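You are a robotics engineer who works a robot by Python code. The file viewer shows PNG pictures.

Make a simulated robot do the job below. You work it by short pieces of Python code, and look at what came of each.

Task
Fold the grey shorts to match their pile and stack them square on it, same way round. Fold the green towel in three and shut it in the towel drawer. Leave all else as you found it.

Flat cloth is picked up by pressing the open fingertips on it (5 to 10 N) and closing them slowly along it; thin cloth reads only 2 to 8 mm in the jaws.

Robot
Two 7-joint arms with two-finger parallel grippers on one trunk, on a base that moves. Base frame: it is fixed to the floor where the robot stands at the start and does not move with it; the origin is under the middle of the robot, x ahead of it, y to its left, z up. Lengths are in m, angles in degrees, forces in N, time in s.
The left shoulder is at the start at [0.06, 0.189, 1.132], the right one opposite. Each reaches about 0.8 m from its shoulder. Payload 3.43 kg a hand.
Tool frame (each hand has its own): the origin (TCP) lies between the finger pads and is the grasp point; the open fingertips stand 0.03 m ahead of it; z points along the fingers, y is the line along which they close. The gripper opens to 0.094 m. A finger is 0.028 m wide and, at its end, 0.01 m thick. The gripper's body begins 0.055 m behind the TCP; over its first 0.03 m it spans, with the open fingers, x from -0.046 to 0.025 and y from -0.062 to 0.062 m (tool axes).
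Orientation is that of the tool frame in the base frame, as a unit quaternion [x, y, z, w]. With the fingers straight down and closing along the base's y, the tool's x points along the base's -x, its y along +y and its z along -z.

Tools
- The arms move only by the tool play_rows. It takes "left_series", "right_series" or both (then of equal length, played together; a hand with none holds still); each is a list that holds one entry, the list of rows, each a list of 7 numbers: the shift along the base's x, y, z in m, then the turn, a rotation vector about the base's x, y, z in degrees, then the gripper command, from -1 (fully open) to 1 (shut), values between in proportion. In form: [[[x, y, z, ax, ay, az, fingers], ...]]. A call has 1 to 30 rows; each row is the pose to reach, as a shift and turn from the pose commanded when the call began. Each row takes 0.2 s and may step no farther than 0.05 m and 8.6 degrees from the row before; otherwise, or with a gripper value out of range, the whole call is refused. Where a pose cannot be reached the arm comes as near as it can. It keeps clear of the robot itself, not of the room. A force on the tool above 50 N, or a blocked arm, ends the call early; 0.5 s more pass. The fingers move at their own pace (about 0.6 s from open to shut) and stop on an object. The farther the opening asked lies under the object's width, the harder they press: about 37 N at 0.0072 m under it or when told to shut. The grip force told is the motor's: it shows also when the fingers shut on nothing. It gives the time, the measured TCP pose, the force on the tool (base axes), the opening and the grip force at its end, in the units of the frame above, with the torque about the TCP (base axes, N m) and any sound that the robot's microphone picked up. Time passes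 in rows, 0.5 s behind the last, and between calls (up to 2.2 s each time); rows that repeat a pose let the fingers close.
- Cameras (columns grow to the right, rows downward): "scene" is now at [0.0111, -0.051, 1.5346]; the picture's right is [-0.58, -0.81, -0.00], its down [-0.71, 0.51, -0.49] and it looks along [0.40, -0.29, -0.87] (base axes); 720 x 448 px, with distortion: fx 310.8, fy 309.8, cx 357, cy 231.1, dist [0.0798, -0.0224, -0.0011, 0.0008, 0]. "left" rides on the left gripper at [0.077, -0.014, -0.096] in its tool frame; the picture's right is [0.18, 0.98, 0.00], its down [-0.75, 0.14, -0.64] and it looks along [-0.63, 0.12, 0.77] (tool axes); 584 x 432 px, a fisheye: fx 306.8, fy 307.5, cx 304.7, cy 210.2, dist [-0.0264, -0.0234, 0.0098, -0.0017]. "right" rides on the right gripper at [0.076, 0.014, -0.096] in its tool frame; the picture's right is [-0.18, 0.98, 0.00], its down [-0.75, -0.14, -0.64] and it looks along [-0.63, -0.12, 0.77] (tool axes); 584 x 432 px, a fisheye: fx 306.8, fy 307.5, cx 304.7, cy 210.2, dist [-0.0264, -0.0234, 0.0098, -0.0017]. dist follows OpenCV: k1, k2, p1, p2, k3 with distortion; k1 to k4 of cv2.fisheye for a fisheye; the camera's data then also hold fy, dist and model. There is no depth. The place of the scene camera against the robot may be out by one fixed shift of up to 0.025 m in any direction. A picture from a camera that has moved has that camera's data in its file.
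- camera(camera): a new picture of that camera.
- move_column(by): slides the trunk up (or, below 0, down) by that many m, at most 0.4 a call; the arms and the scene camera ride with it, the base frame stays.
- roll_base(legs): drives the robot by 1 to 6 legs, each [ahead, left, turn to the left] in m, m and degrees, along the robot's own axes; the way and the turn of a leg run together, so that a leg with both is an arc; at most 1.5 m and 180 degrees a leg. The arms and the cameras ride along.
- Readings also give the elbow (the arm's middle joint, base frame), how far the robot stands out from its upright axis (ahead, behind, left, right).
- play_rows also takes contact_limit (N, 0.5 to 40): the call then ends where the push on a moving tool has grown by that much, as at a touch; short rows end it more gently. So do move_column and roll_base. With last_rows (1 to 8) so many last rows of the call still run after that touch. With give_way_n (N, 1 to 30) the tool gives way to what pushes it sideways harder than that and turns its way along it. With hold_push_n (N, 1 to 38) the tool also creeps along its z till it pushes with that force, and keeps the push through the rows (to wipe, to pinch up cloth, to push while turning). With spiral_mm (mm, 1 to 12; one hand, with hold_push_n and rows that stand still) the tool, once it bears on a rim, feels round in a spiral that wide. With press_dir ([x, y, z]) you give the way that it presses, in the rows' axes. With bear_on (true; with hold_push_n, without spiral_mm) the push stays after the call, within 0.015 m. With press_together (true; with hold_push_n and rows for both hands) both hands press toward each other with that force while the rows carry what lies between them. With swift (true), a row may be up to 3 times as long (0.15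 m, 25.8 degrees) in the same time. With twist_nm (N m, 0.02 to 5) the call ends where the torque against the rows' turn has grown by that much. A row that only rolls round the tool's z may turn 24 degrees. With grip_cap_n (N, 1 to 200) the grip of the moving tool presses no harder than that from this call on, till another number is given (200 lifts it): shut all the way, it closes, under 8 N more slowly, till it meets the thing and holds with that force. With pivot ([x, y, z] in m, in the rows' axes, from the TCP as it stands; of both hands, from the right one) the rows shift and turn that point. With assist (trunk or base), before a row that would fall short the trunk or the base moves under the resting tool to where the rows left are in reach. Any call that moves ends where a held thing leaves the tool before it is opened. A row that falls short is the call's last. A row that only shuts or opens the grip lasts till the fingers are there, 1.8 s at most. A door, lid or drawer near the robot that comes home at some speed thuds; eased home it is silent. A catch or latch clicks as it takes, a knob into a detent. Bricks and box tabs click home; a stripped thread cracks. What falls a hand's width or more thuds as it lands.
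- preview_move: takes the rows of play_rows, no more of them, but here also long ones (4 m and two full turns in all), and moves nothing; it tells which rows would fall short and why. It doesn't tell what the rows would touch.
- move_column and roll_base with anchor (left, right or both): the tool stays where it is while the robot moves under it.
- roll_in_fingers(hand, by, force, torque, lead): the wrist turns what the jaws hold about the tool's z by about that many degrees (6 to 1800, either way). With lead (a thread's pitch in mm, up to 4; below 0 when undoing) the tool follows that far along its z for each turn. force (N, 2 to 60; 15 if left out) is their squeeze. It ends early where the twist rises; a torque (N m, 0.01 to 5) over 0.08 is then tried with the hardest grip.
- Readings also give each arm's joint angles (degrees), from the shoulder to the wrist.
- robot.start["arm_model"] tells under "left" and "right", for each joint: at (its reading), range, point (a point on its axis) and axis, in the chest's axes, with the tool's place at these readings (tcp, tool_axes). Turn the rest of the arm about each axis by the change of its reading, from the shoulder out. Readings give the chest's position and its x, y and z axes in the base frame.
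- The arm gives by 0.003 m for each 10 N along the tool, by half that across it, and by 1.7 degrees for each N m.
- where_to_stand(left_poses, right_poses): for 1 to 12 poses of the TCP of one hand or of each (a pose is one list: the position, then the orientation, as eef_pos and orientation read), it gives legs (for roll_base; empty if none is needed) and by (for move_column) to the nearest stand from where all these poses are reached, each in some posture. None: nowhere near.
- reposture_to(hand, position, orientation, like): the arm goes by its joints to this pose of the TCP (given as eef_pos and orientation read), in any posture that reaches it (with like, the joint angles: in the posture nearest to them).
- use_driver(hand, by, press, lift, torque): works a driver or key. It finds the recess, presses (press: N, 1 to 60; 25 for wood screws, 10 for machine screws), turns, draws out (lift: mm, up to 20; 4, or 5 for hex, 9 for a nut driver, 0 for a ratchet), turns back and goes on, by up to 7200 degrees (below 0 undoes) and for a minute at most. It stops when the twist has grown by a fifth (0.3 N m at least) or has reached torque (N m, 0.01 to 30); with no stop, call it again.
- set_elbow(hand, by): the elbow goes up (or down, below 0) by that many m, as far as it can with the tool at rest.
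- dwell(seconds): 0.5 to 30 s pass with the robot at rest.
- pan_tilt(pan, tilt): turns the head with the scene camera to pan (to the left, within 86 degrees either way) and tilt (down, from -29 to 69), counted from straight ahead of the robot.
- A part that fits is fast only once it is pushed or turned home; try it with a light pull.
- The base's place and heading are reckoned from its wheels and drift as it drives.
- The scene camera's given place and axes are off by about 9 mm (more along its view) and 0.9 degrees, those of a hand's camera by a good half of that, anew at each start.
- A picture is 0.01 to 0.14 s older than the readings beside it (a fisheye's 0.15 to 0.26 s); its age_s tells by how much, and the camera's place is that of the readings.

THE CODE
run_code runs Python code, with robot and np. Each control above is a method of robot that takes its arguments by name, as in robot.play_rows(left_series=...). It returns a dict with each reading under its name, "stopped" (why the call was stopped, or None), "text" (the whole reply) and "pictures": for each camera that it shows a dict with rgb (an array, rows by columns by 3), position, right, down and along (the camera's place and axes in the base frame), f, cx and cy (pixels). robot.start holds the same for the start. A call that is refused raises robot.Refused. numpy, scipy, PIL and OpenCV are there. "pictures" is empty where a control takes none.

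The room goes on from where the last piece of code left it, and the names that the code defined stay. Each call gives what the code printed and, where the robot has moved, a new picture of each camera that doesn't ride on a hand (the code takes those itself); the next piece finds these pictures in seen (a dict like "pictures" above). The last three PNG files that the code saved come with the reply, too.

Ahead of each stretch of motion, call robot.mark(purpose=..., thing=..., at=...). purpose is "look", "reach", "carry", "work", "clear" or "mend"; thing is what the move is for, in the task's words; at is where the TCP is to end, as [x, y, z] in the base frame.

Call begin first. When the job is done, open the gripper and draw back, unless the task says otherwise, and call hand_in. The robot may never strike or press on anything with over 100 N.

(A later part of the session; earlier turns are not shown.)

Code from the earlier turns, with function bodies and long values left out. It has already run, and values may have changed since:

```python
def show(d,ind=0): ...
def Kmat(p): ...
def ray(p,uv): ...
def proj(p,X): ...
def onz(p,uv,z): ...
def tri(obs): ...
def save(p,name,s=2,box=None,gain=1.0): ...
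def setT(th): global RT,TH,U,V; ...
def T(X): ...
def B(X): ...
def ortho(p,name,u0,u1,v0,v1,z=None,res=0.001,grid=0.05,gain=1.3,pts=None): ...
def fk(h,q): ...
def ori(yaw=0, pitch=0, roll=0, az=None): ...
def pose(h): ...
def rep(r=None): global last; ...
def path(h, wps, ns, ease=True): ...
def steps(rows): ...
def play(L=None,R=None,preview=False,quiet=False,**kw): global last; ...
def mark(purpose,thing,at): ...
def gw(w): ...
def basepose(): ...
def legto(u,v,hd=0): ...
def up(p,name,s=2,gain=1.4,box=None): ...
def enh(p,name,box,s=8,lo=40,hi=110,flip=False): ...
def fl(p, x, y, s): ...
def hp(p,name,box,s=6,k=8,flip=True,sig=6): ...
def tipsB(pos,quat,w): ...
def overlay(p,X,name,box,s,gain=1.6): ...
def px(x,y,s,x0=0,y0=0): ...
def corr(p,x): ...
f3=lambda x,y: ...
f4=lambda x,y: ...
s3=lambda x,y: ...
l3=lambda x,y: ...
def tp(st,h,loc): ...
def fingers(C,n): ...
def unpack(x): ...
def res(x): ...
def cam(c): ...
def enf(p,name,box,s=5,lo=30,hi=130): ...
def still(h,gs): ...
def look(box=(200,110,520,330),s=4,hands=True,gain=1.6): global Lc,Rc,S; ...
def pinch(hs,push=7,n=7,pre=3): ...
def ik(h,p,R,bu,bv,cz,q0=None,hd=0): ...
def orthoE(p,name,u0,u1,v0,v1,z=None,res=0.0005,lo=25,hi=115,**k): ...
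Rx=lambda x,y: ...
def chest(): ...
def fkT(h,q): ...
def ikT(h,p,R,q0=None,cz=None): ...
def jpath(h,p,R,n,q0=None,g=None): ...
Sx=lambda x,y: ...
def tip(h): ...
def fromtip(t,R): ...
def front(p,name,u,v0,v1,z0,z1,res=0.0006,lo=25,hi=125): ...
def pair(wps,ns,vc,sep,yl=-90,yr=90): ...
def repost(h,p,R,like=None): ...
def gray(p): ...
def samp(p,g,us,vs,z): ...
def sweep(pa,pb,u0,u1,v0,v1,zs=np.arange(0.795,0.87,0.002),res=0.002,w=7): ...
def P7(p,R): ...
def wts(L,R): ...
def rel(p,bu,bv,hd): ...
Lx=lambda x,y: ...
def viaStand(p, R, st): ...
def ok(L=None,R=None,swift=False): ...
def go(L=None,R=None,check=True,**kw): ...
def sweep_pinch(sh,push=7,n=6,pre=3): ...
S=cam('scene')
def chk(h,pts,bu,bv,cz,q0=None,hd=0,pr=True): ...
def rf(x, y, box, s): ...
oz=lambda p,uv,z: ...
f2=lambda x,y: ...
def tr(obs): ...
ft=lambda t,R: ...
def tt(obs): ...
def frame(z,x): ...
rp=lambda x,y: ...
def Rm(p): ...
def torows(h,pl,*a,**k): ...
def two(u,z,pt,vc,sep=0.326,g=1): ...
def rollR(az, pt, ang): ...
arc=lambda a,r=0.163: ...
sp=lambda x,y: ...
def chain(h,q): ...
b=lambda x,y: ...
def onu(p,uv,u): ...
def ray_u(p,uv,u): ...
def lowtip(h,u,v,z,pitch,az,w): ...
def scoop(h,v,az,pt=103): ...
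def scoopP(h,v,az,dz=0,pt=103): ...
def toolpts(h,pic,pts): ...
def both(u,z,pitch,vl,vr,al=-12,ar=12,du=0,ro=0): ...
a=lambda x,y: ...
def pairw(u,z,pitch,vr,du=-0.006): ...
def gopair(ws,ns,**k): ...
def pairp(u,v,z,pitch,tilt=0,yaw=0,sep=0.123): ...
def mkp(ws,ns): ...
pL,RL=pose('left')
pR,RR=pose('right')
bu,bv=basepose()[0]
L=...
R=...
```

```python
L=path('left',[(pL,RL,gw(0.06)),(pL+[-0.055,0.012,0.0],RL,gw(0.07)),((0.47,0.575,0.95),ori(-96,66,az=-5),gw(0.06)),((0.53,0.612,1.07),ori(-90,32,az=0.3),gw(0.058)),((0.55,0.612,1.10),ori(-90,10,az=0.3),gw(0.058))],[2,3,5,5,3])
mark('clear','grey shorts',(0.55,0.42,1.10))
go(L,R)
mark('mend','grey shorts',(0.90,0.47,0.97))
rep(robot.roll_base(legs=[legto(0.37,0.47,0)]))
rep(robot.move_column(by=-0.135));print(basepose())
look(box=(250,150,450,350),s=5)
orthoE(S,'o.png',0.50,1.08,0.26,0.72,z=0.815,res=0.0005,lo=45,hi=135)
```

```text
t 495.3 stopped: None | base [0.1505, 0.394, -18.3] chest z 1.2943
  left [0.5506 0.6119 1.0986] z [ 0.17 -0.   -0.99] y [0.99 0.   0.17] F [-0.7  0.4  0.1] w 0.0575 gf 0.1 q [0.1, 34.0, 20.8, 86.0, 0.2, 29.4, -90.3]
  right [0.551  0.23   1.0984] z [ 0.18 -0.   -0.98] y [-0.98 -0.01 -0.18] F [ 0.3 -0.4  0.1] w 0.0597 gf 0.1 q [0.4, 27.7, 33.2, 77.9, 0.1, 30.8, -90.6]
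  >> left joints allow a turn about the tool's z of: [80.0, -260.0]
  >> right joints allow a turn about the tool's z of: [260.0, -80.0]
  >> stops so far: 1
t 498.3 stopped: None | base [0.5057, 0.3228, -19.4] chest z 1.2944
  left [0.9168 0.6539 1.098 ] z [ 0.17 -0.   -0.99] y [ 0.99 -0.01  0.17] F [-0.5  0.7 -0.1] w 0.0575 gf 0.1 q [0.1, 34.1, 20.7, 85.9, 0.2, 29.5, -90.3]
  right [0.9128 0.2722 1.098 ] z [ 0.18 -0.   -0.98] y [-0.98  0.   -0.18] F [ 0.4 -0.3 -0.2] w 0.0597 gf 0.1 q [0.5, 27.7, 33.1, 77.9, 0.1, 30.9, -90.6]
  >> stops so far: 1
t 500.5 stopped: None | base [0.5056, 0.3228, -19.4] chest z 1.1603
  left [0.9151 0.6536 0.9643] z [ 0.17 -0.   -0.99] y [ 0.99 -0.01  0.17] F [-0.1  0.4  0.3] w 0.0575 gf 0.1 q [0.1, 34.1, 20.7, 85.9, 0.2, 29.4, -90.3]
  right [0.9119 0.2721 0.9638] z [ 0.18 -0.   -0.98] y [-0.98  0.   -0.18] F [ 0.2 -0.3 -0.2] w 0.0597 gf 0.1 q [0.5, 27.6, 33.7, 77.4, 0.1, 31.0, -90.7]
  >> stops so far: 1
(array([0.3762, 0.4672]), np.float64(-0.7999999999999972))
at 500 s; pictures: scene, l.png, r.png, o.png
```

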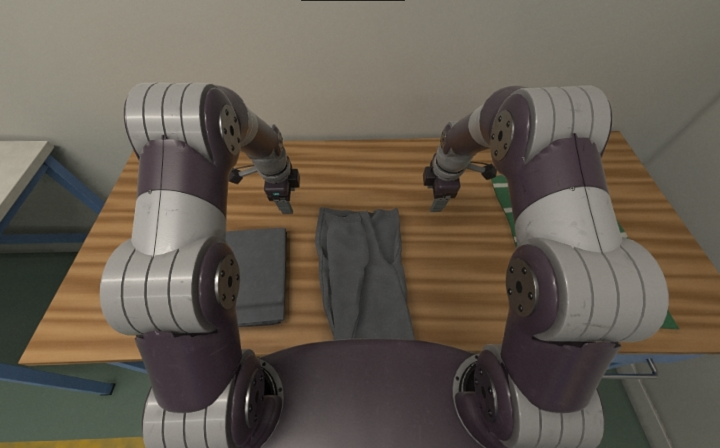

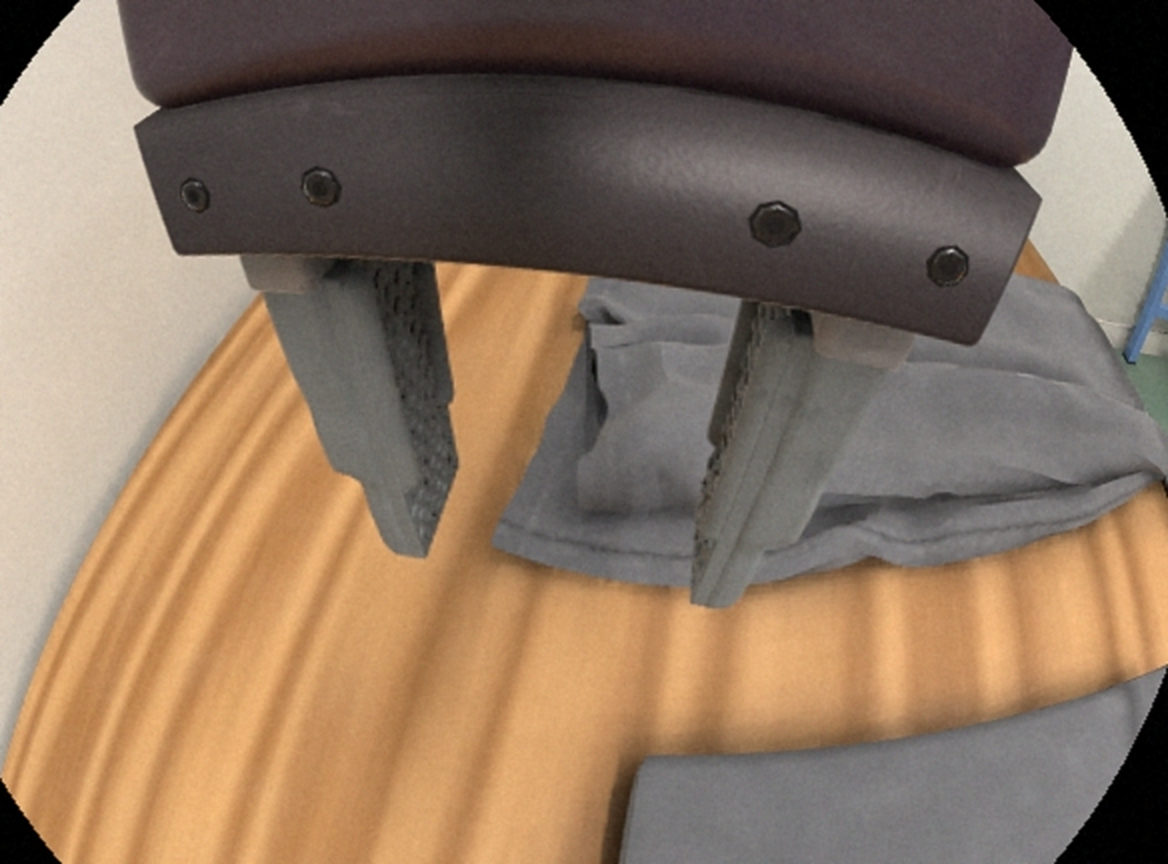

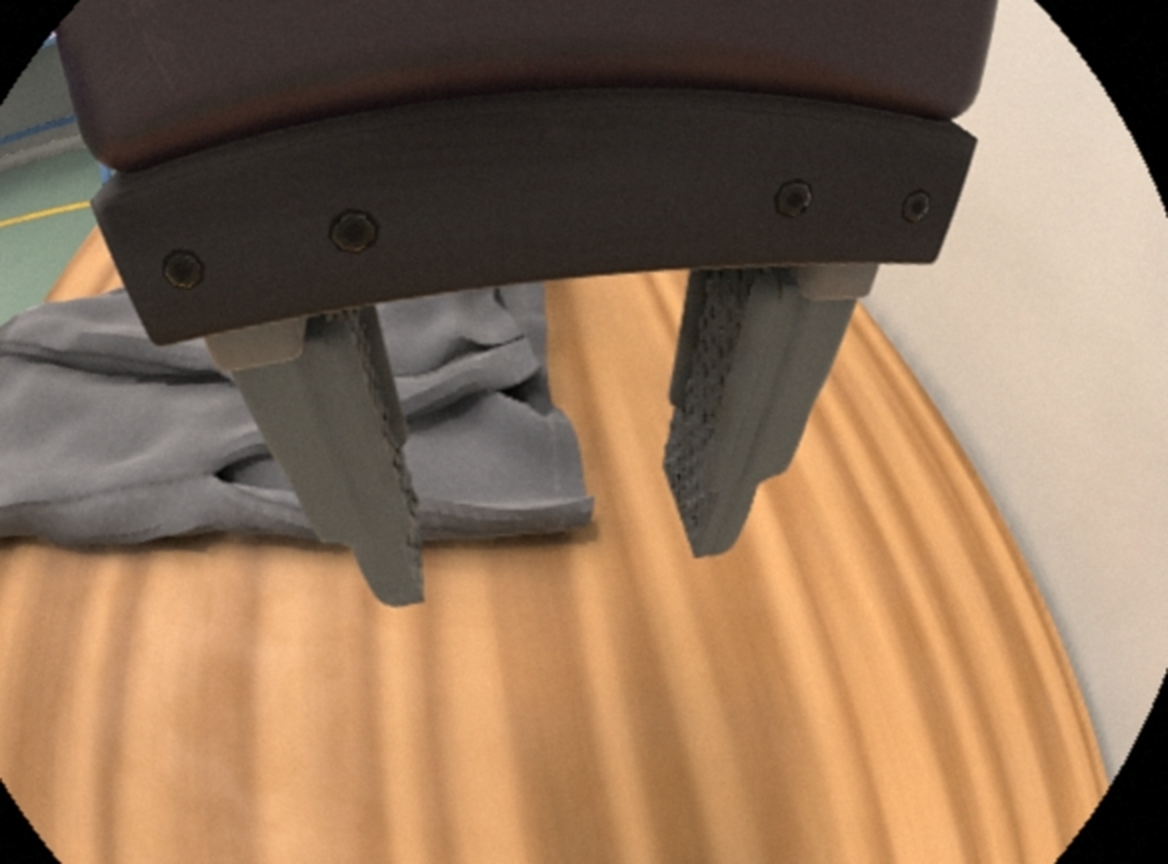

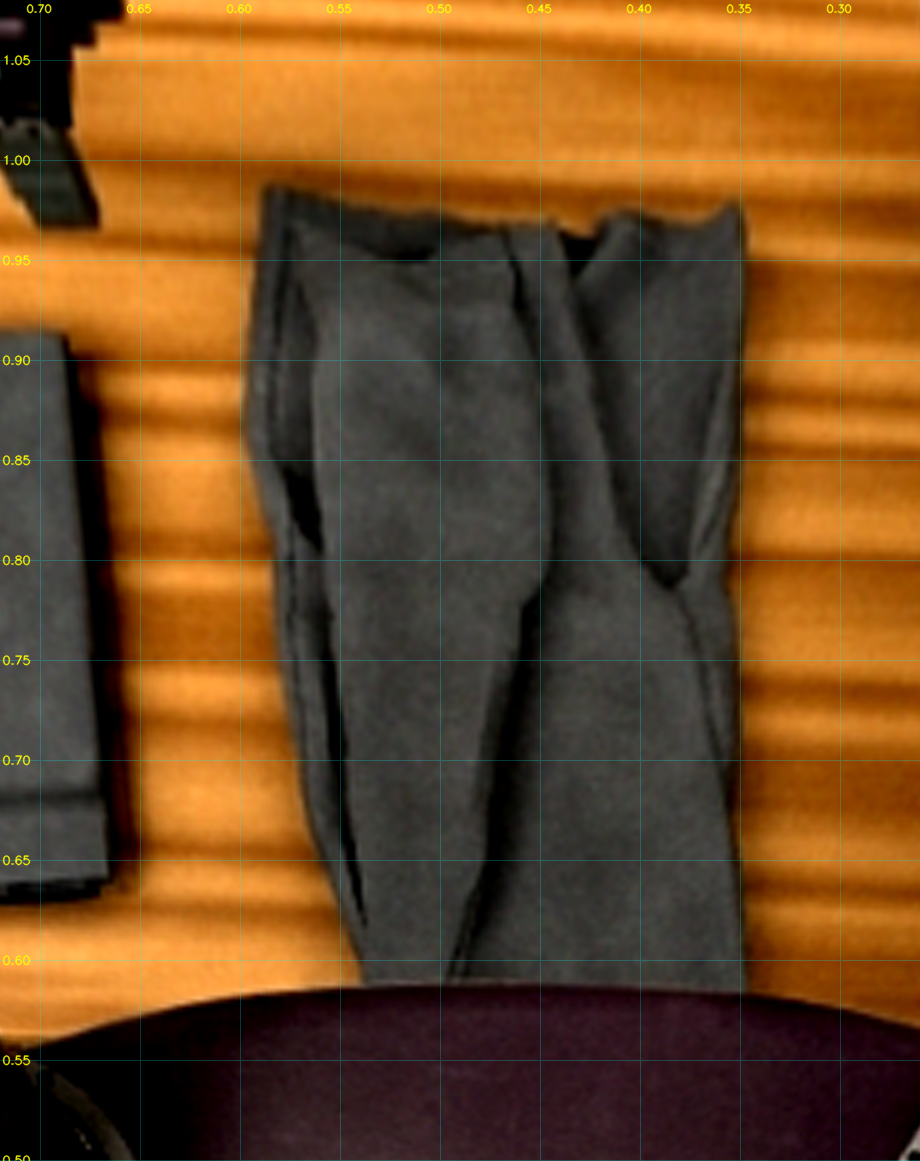

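```python
Rp=ori(-86,0)
mark('mend','grey shorts',(0.917,0.479,0.84))
go(path('left',[((0.917,0.51,0.905),ori(-87,3,az=0),None),((0.917,0.479,0.862),Rp,None),((0.917,0.479,0.847),Rp,None)],[5,3,1]),quiet=True)
look(box=(250,150,450,350),s=5)
```

```text
at 503 s; pictures: scene, s.png, l.png, r.png
```

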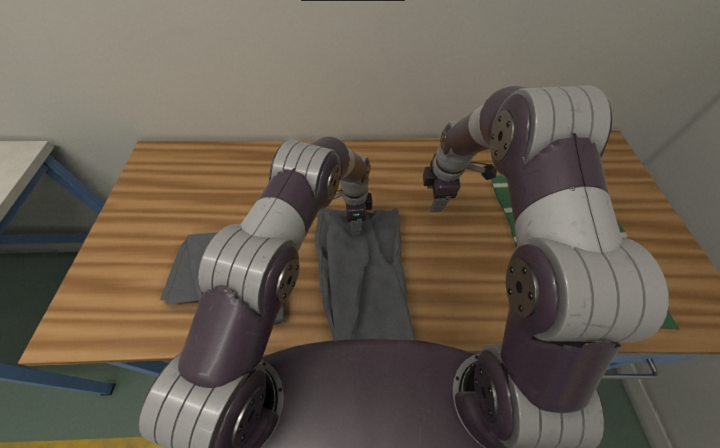

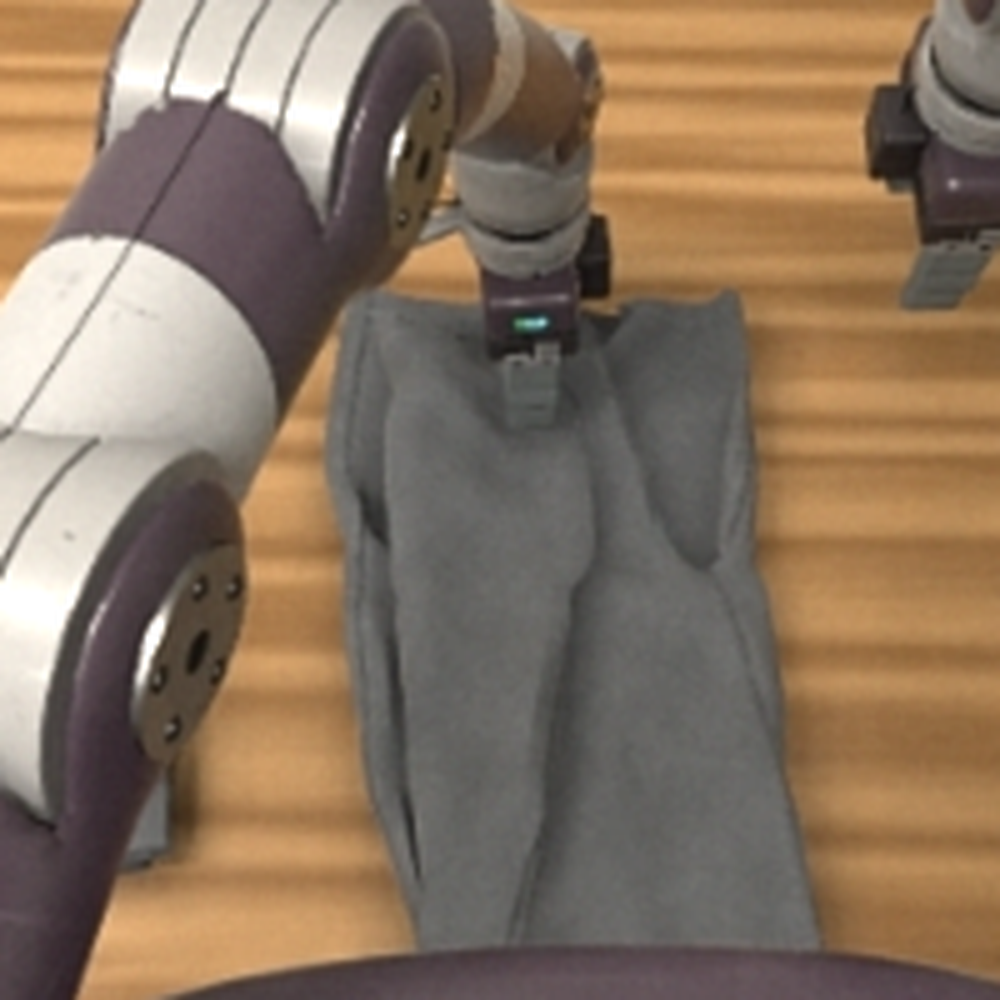

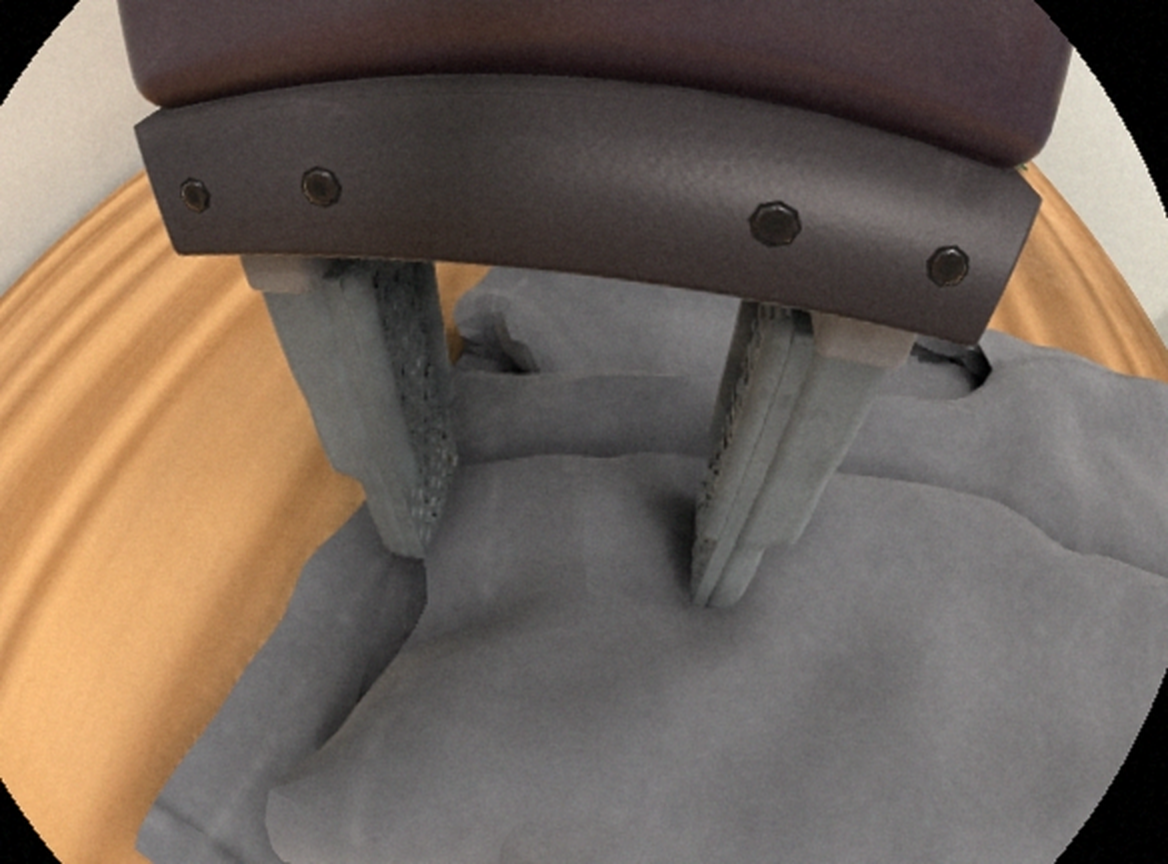

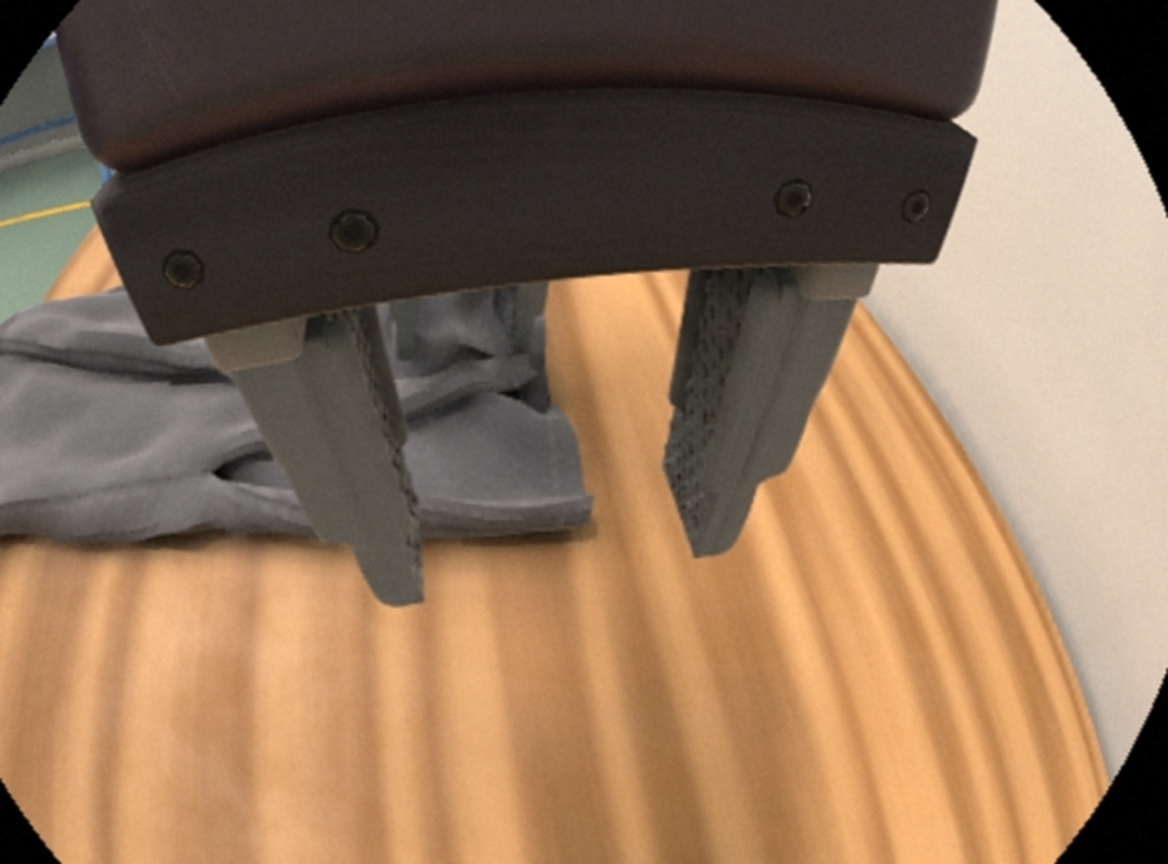

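```python
go(path('left',[((0.912,0.479,0.853),Rp,None),((0.907,0.478,0.846),Rp,None)],[1,1]),quiet=True)
pinch(['left'],6,7,3)
Re=ori(-90,28,az=-62)
mark('mend','grey shorts',ft((0.905,0.585,0.905),Re))
go(path('left',[((0.907,0.49,0.89),ori(-87,3,az=-60),1),(ft((0.905,0.53,0.915),ori(-88,14,az=-60)),ori(-88,14,az=-60),1),(ft((0.905,0.585,0.915),Re),Re,1)],[2,3,3]))
look(box=(250,150,450,350),s=5)
```

```text
t 511.4 stopped: None | base [0.5056, 0.3228, -19.4] chest z 1.1603
  left [0.9066 0.4779 0.8396] z [-0.  0. -1.] y [ 1.    0.06 -0.  ] F [-1.3  0.4  5.8] w 0.007 gf 3.7 q [-20.7, 61.1, 16.9, 63.6, -0.1, 38.4, -65.2]
  right [0.9118 0.2714 0.9635] z [ 0.18 -0.   -0.98] y [-0.98  0.   -0.18] F [ 0.4 -0.1  0.3] w 0.0597 gf 0.0 q [0.5, 27.7, 33.7, 77.3, 0.1, 31.0, -90.7]
  >> left joints allow a turn about the tool's z of: [100.0, -230.0]
  >> stops so far: 1
t 513.6 stopped: None | base [0.5056, 0.3228, -19.4] chest z 1.1602
  left [0.8986 0.5978 0.939 ] z [ 0.22 -0.41 -0.88] y [0.97 0.05 0.22] F [-0.9 -0.2 -0.1] w 0.0043 gf 37.1 q [4.1, 28.7, 37.9, 80.9, 54.2, 31.8, -140.7]
  right [0.9121 0.2717 0.9634] z [ 0.18 -0.   -0.98] y [-0.98  0.   -0.18] F [ 0.5 -0.2  0.5] w 0.0597 gf 0.1 q [0.5, 27.7, 33.7, 77.4, 0.1, 30.9, -90.7]
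  >> left joints allow a turn about the tool's z of: [40.0, -320.0]
  >> stops so far: 1
at 514 s; pictures: scene, s.png, l.png, r.png
```

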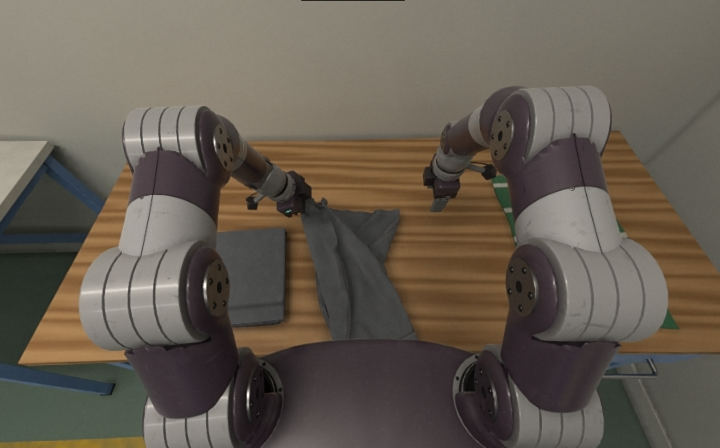

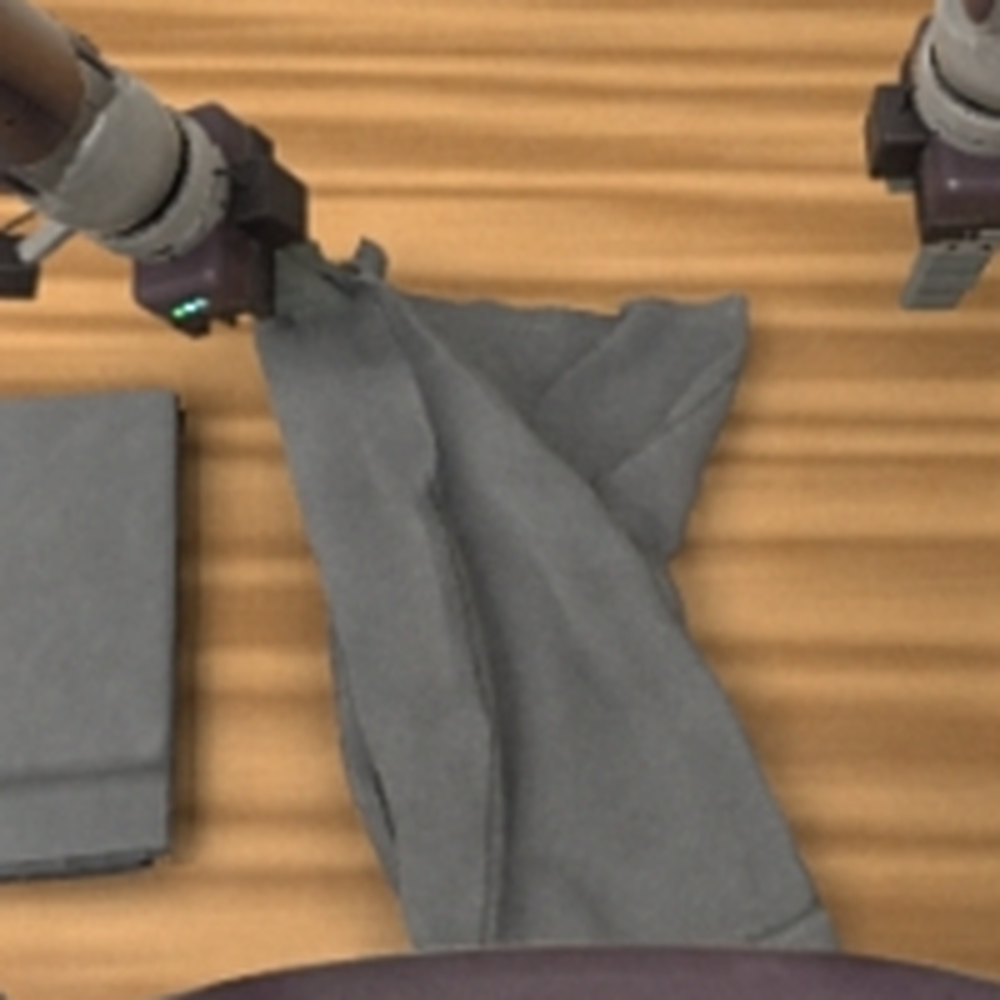

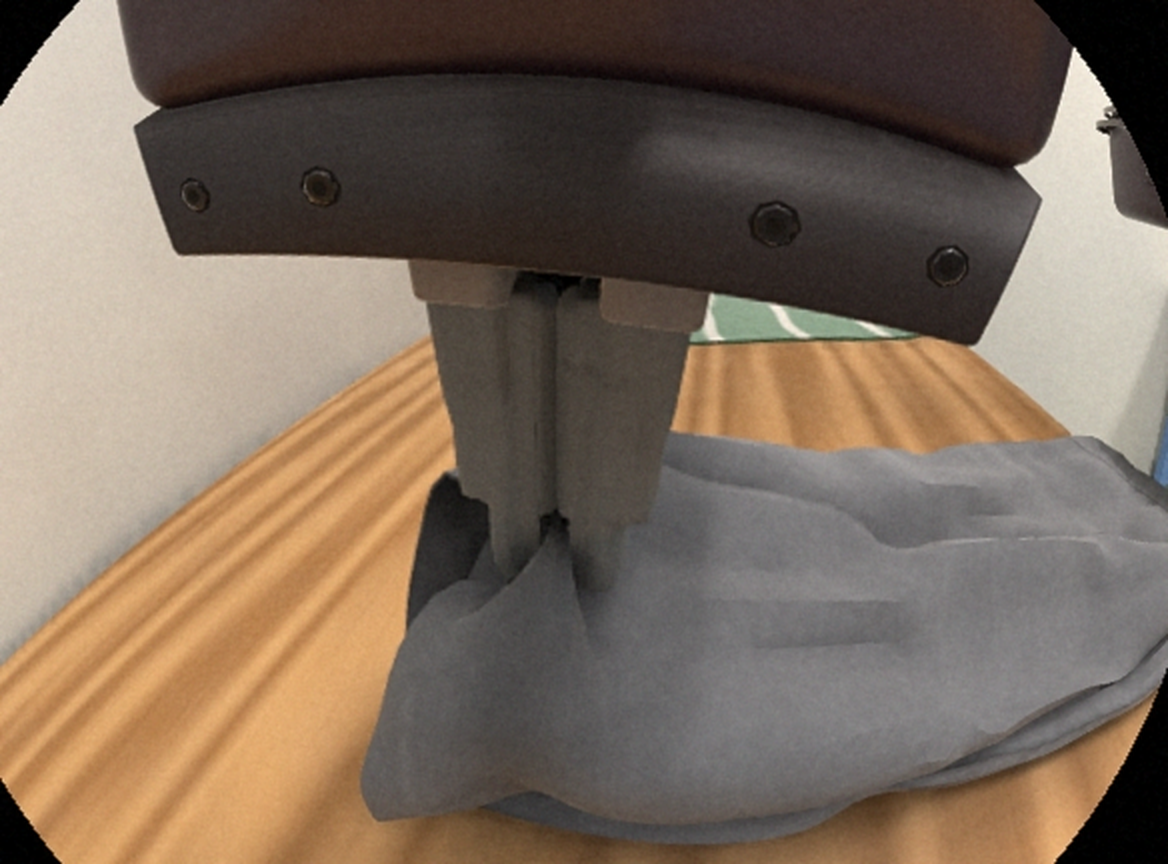

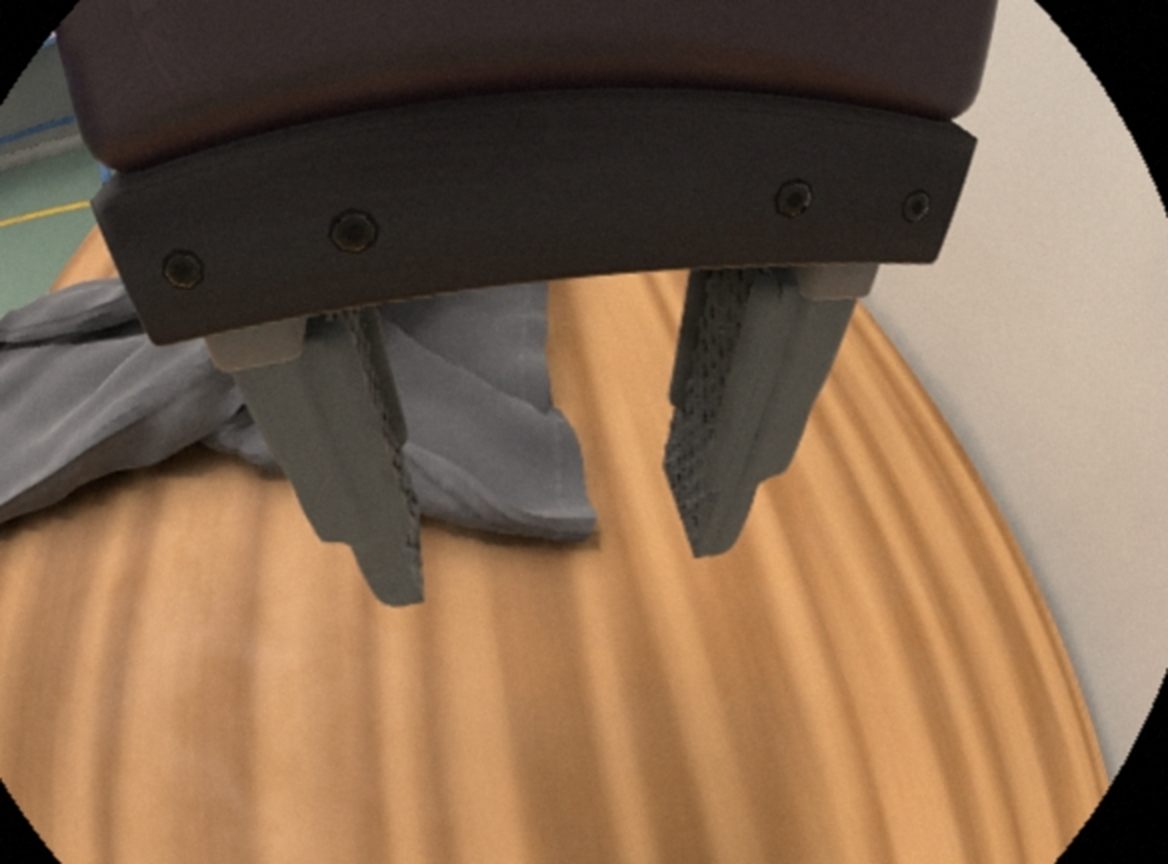

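```python
orthoE(S,'o.png',0.50,1.08,0.26,0.72,z=0.812,res=0.0005,lo=45,hi=135)
enh(S,'e.png',(290,185,360,245),14,40,130)
```

```text
at 514 s; pictures: o.png, e.png
```

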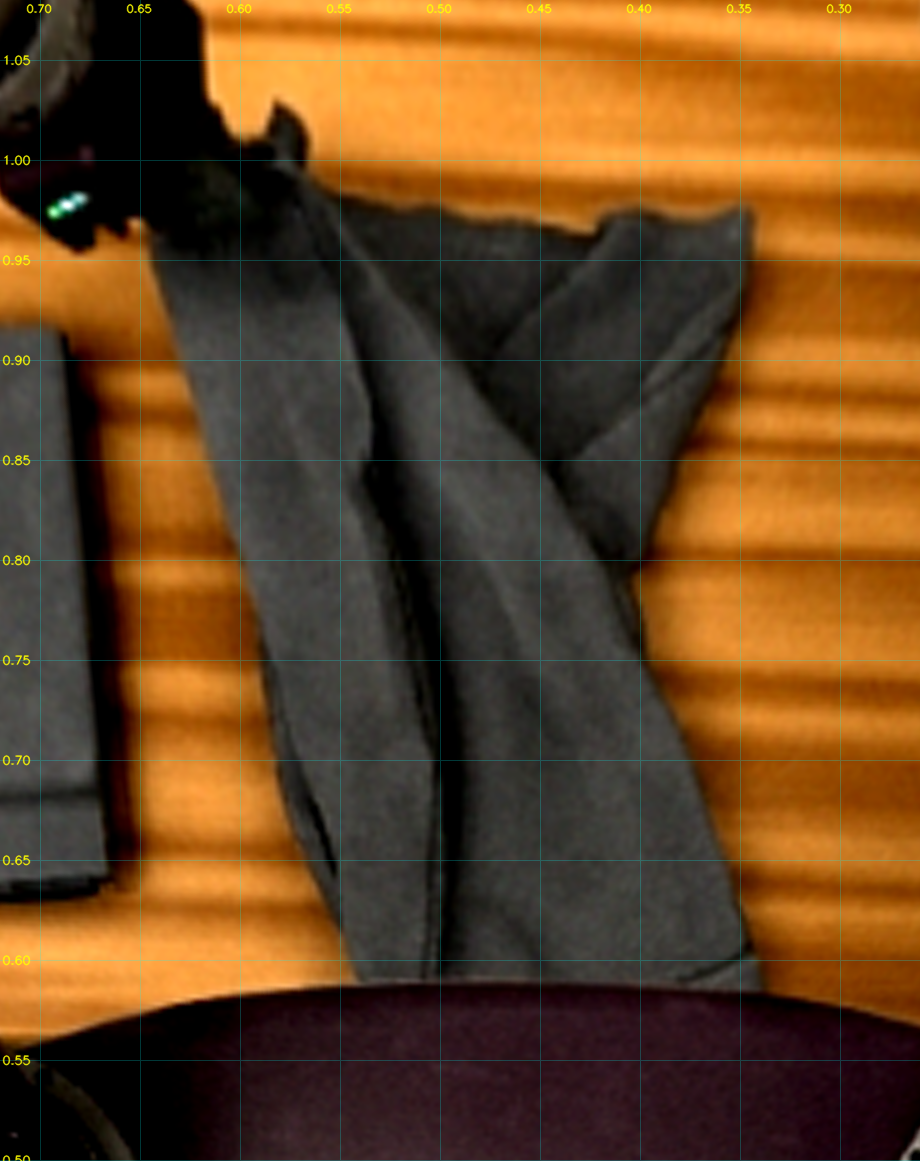

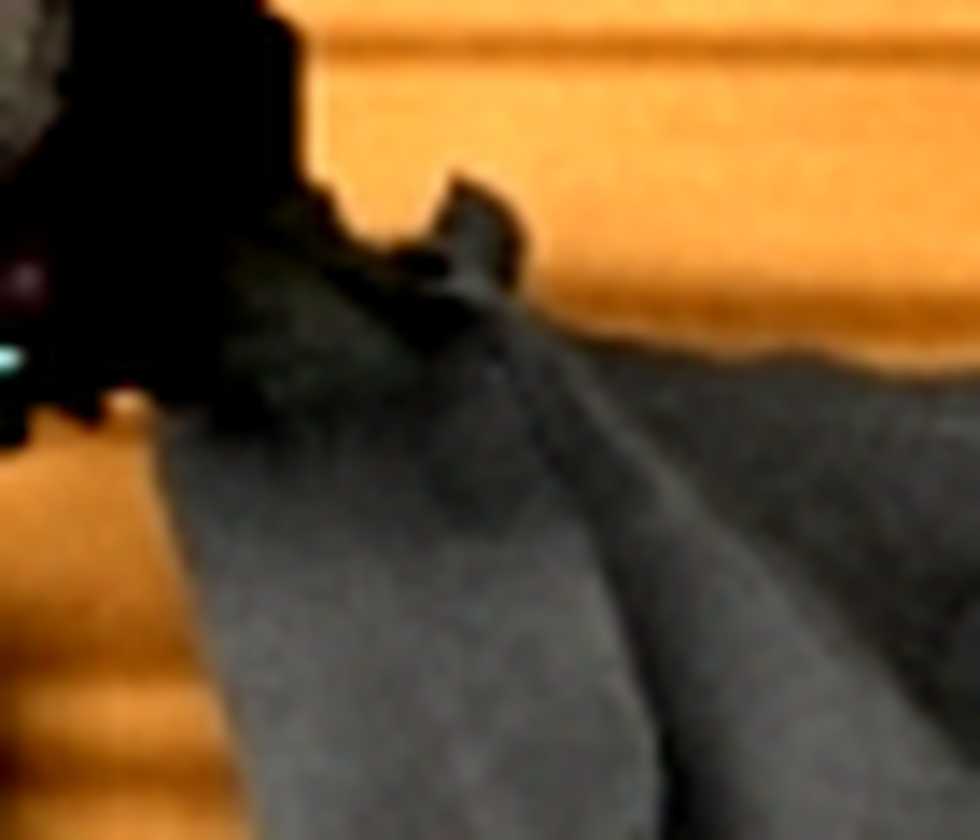

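```python
Re=ori(-90,10,az=-35)
mark('mend','grey shorts',ft((0.905,0.385,0.825),Re))
Rm1=ori(-90,18,az=-48)
go(path('left',[(ft((0.90,0.47,0.905),Rm1),Rm1,1),(ft((0.905,0.39,0.865),Re),Re,1),(ft((0.905,0.382,0.828),Re),Re,1)],[4,4,2]),quiet=True)
look(box=(250,150,450,350),s=5)
```

```text
at 516 s; pictures: scene, s.png, l.png, r.png
```

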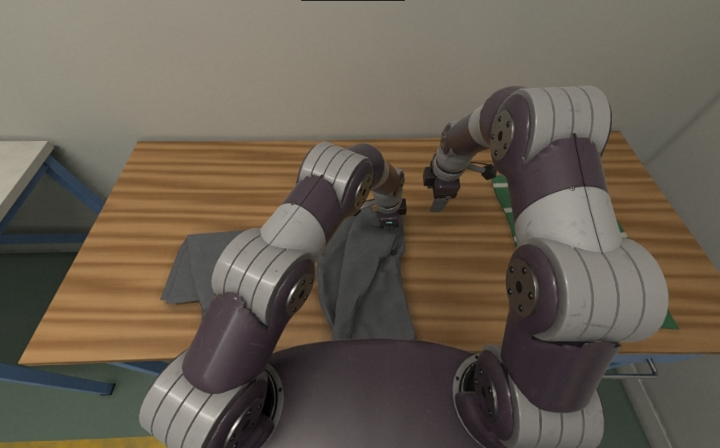

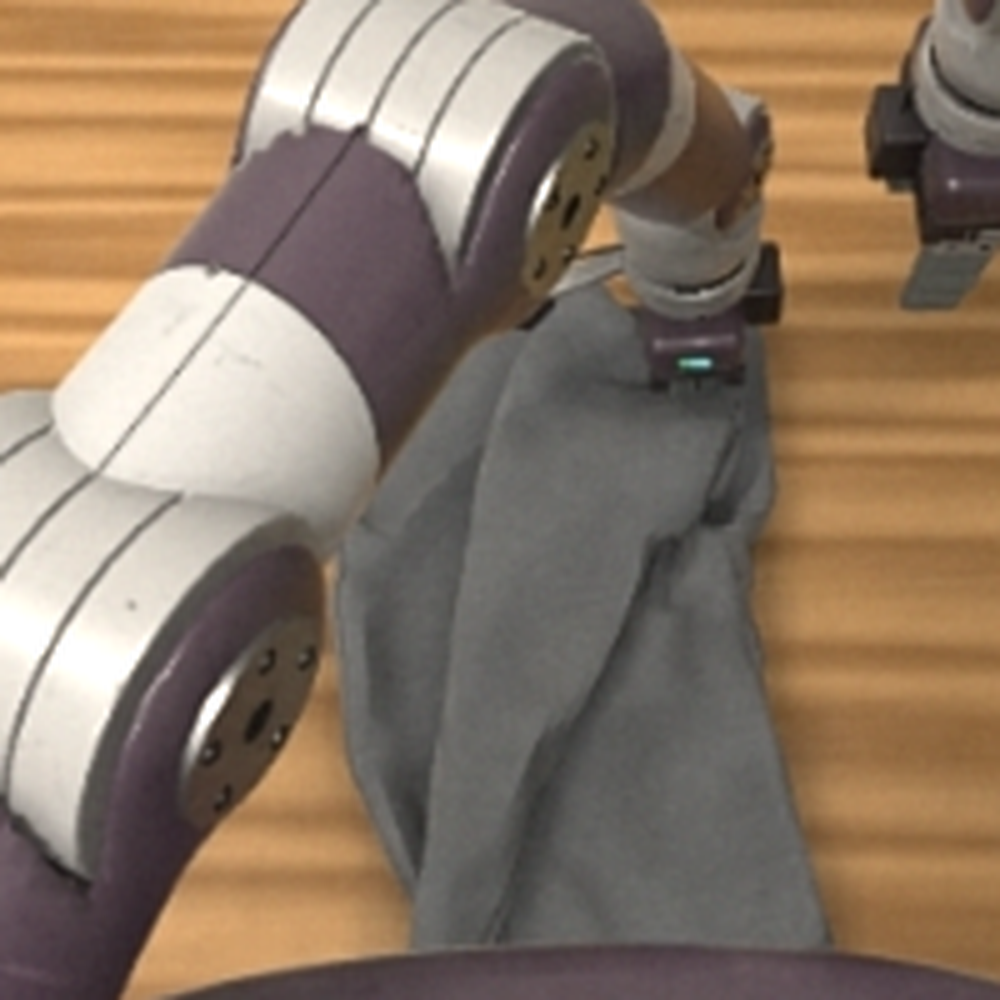

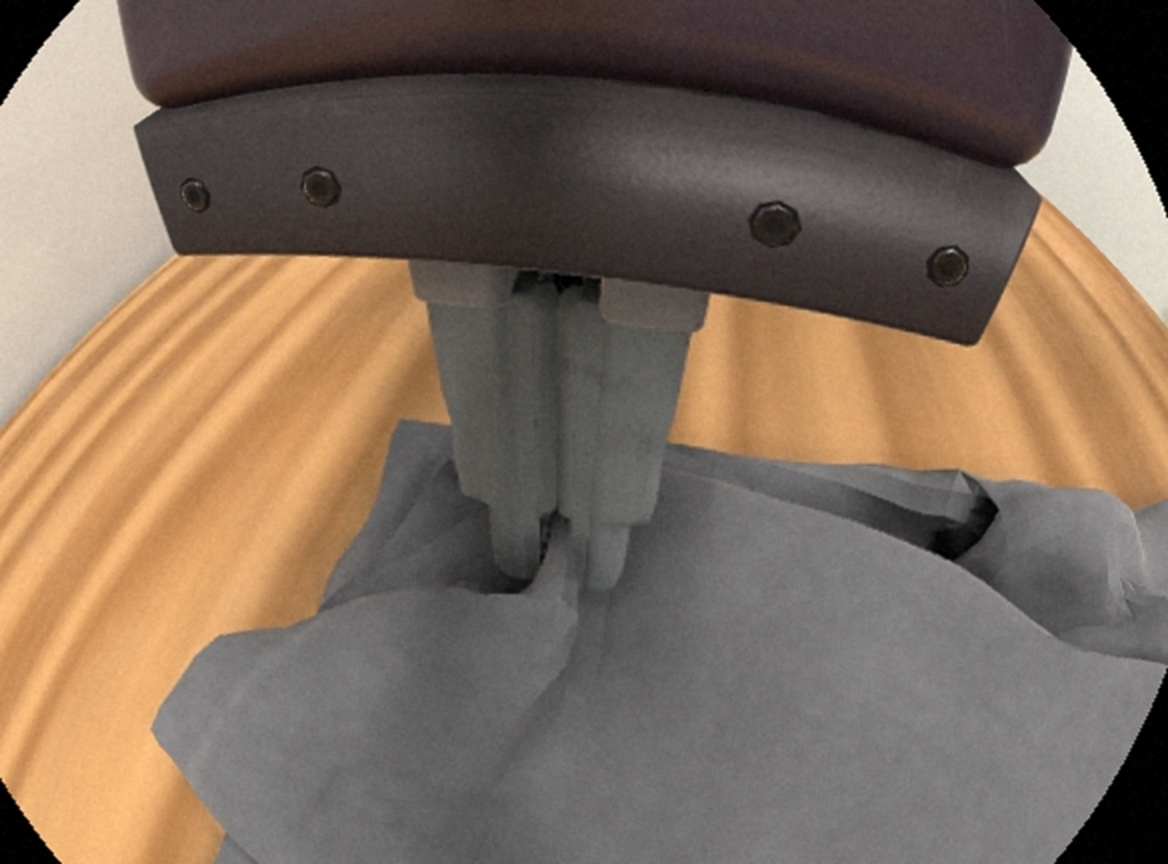

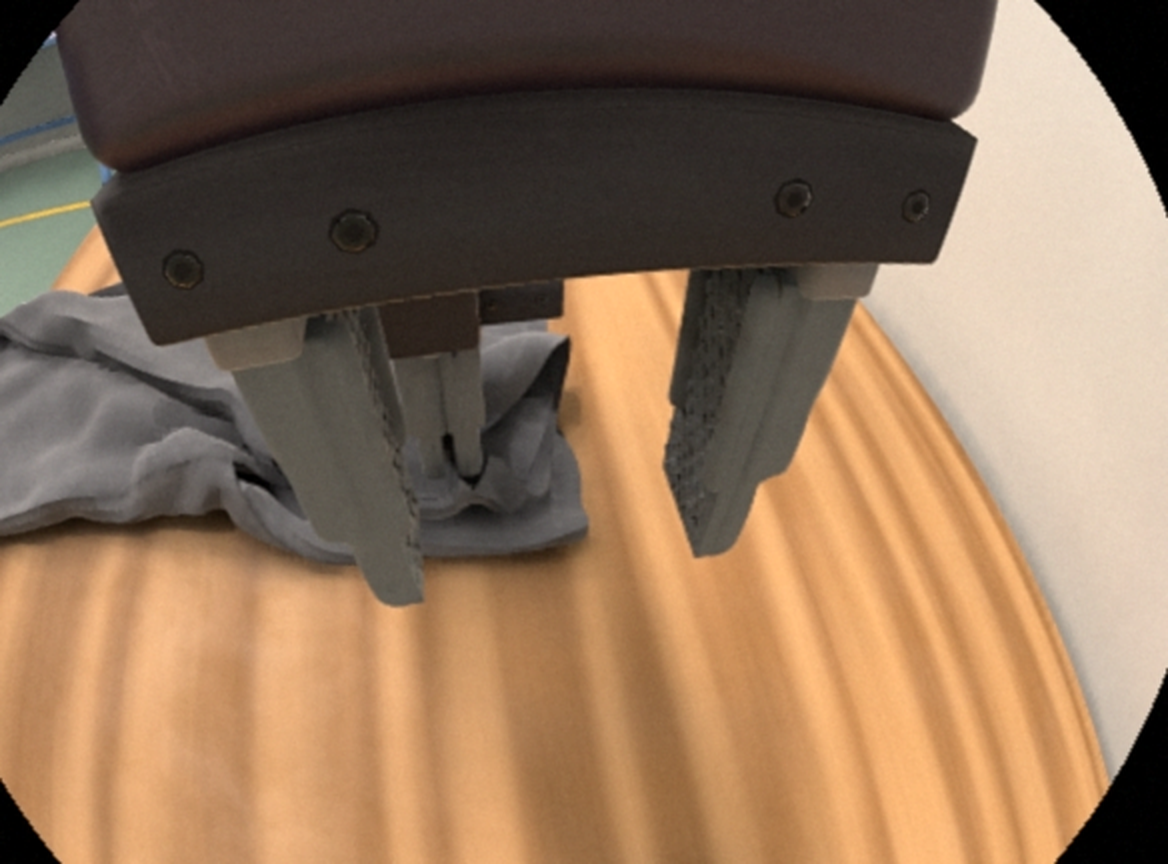

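```python
mark('clear','grey shorts',(0.88,0.66,0.97))
p,Rr=pose('left')
go(path('left',[(p,Rr,gw(0.05)),(p+[-0.005,0.005,0.06],Rr,gw(0.058)),((0.88,0.66,0.97),ori(-90,8,az=0),gw(0.058))],[3,3,10]),quiet=True)
look(box=(250,150,450,350),s=5)
orthoE(S,'o.png',0.55,1.08,0.26,0.72,z=0.815,res=0.0005,lo=45,hi=135)
```

```text
at 520 s; pictures: scene, l.png, r.png, o.png
```

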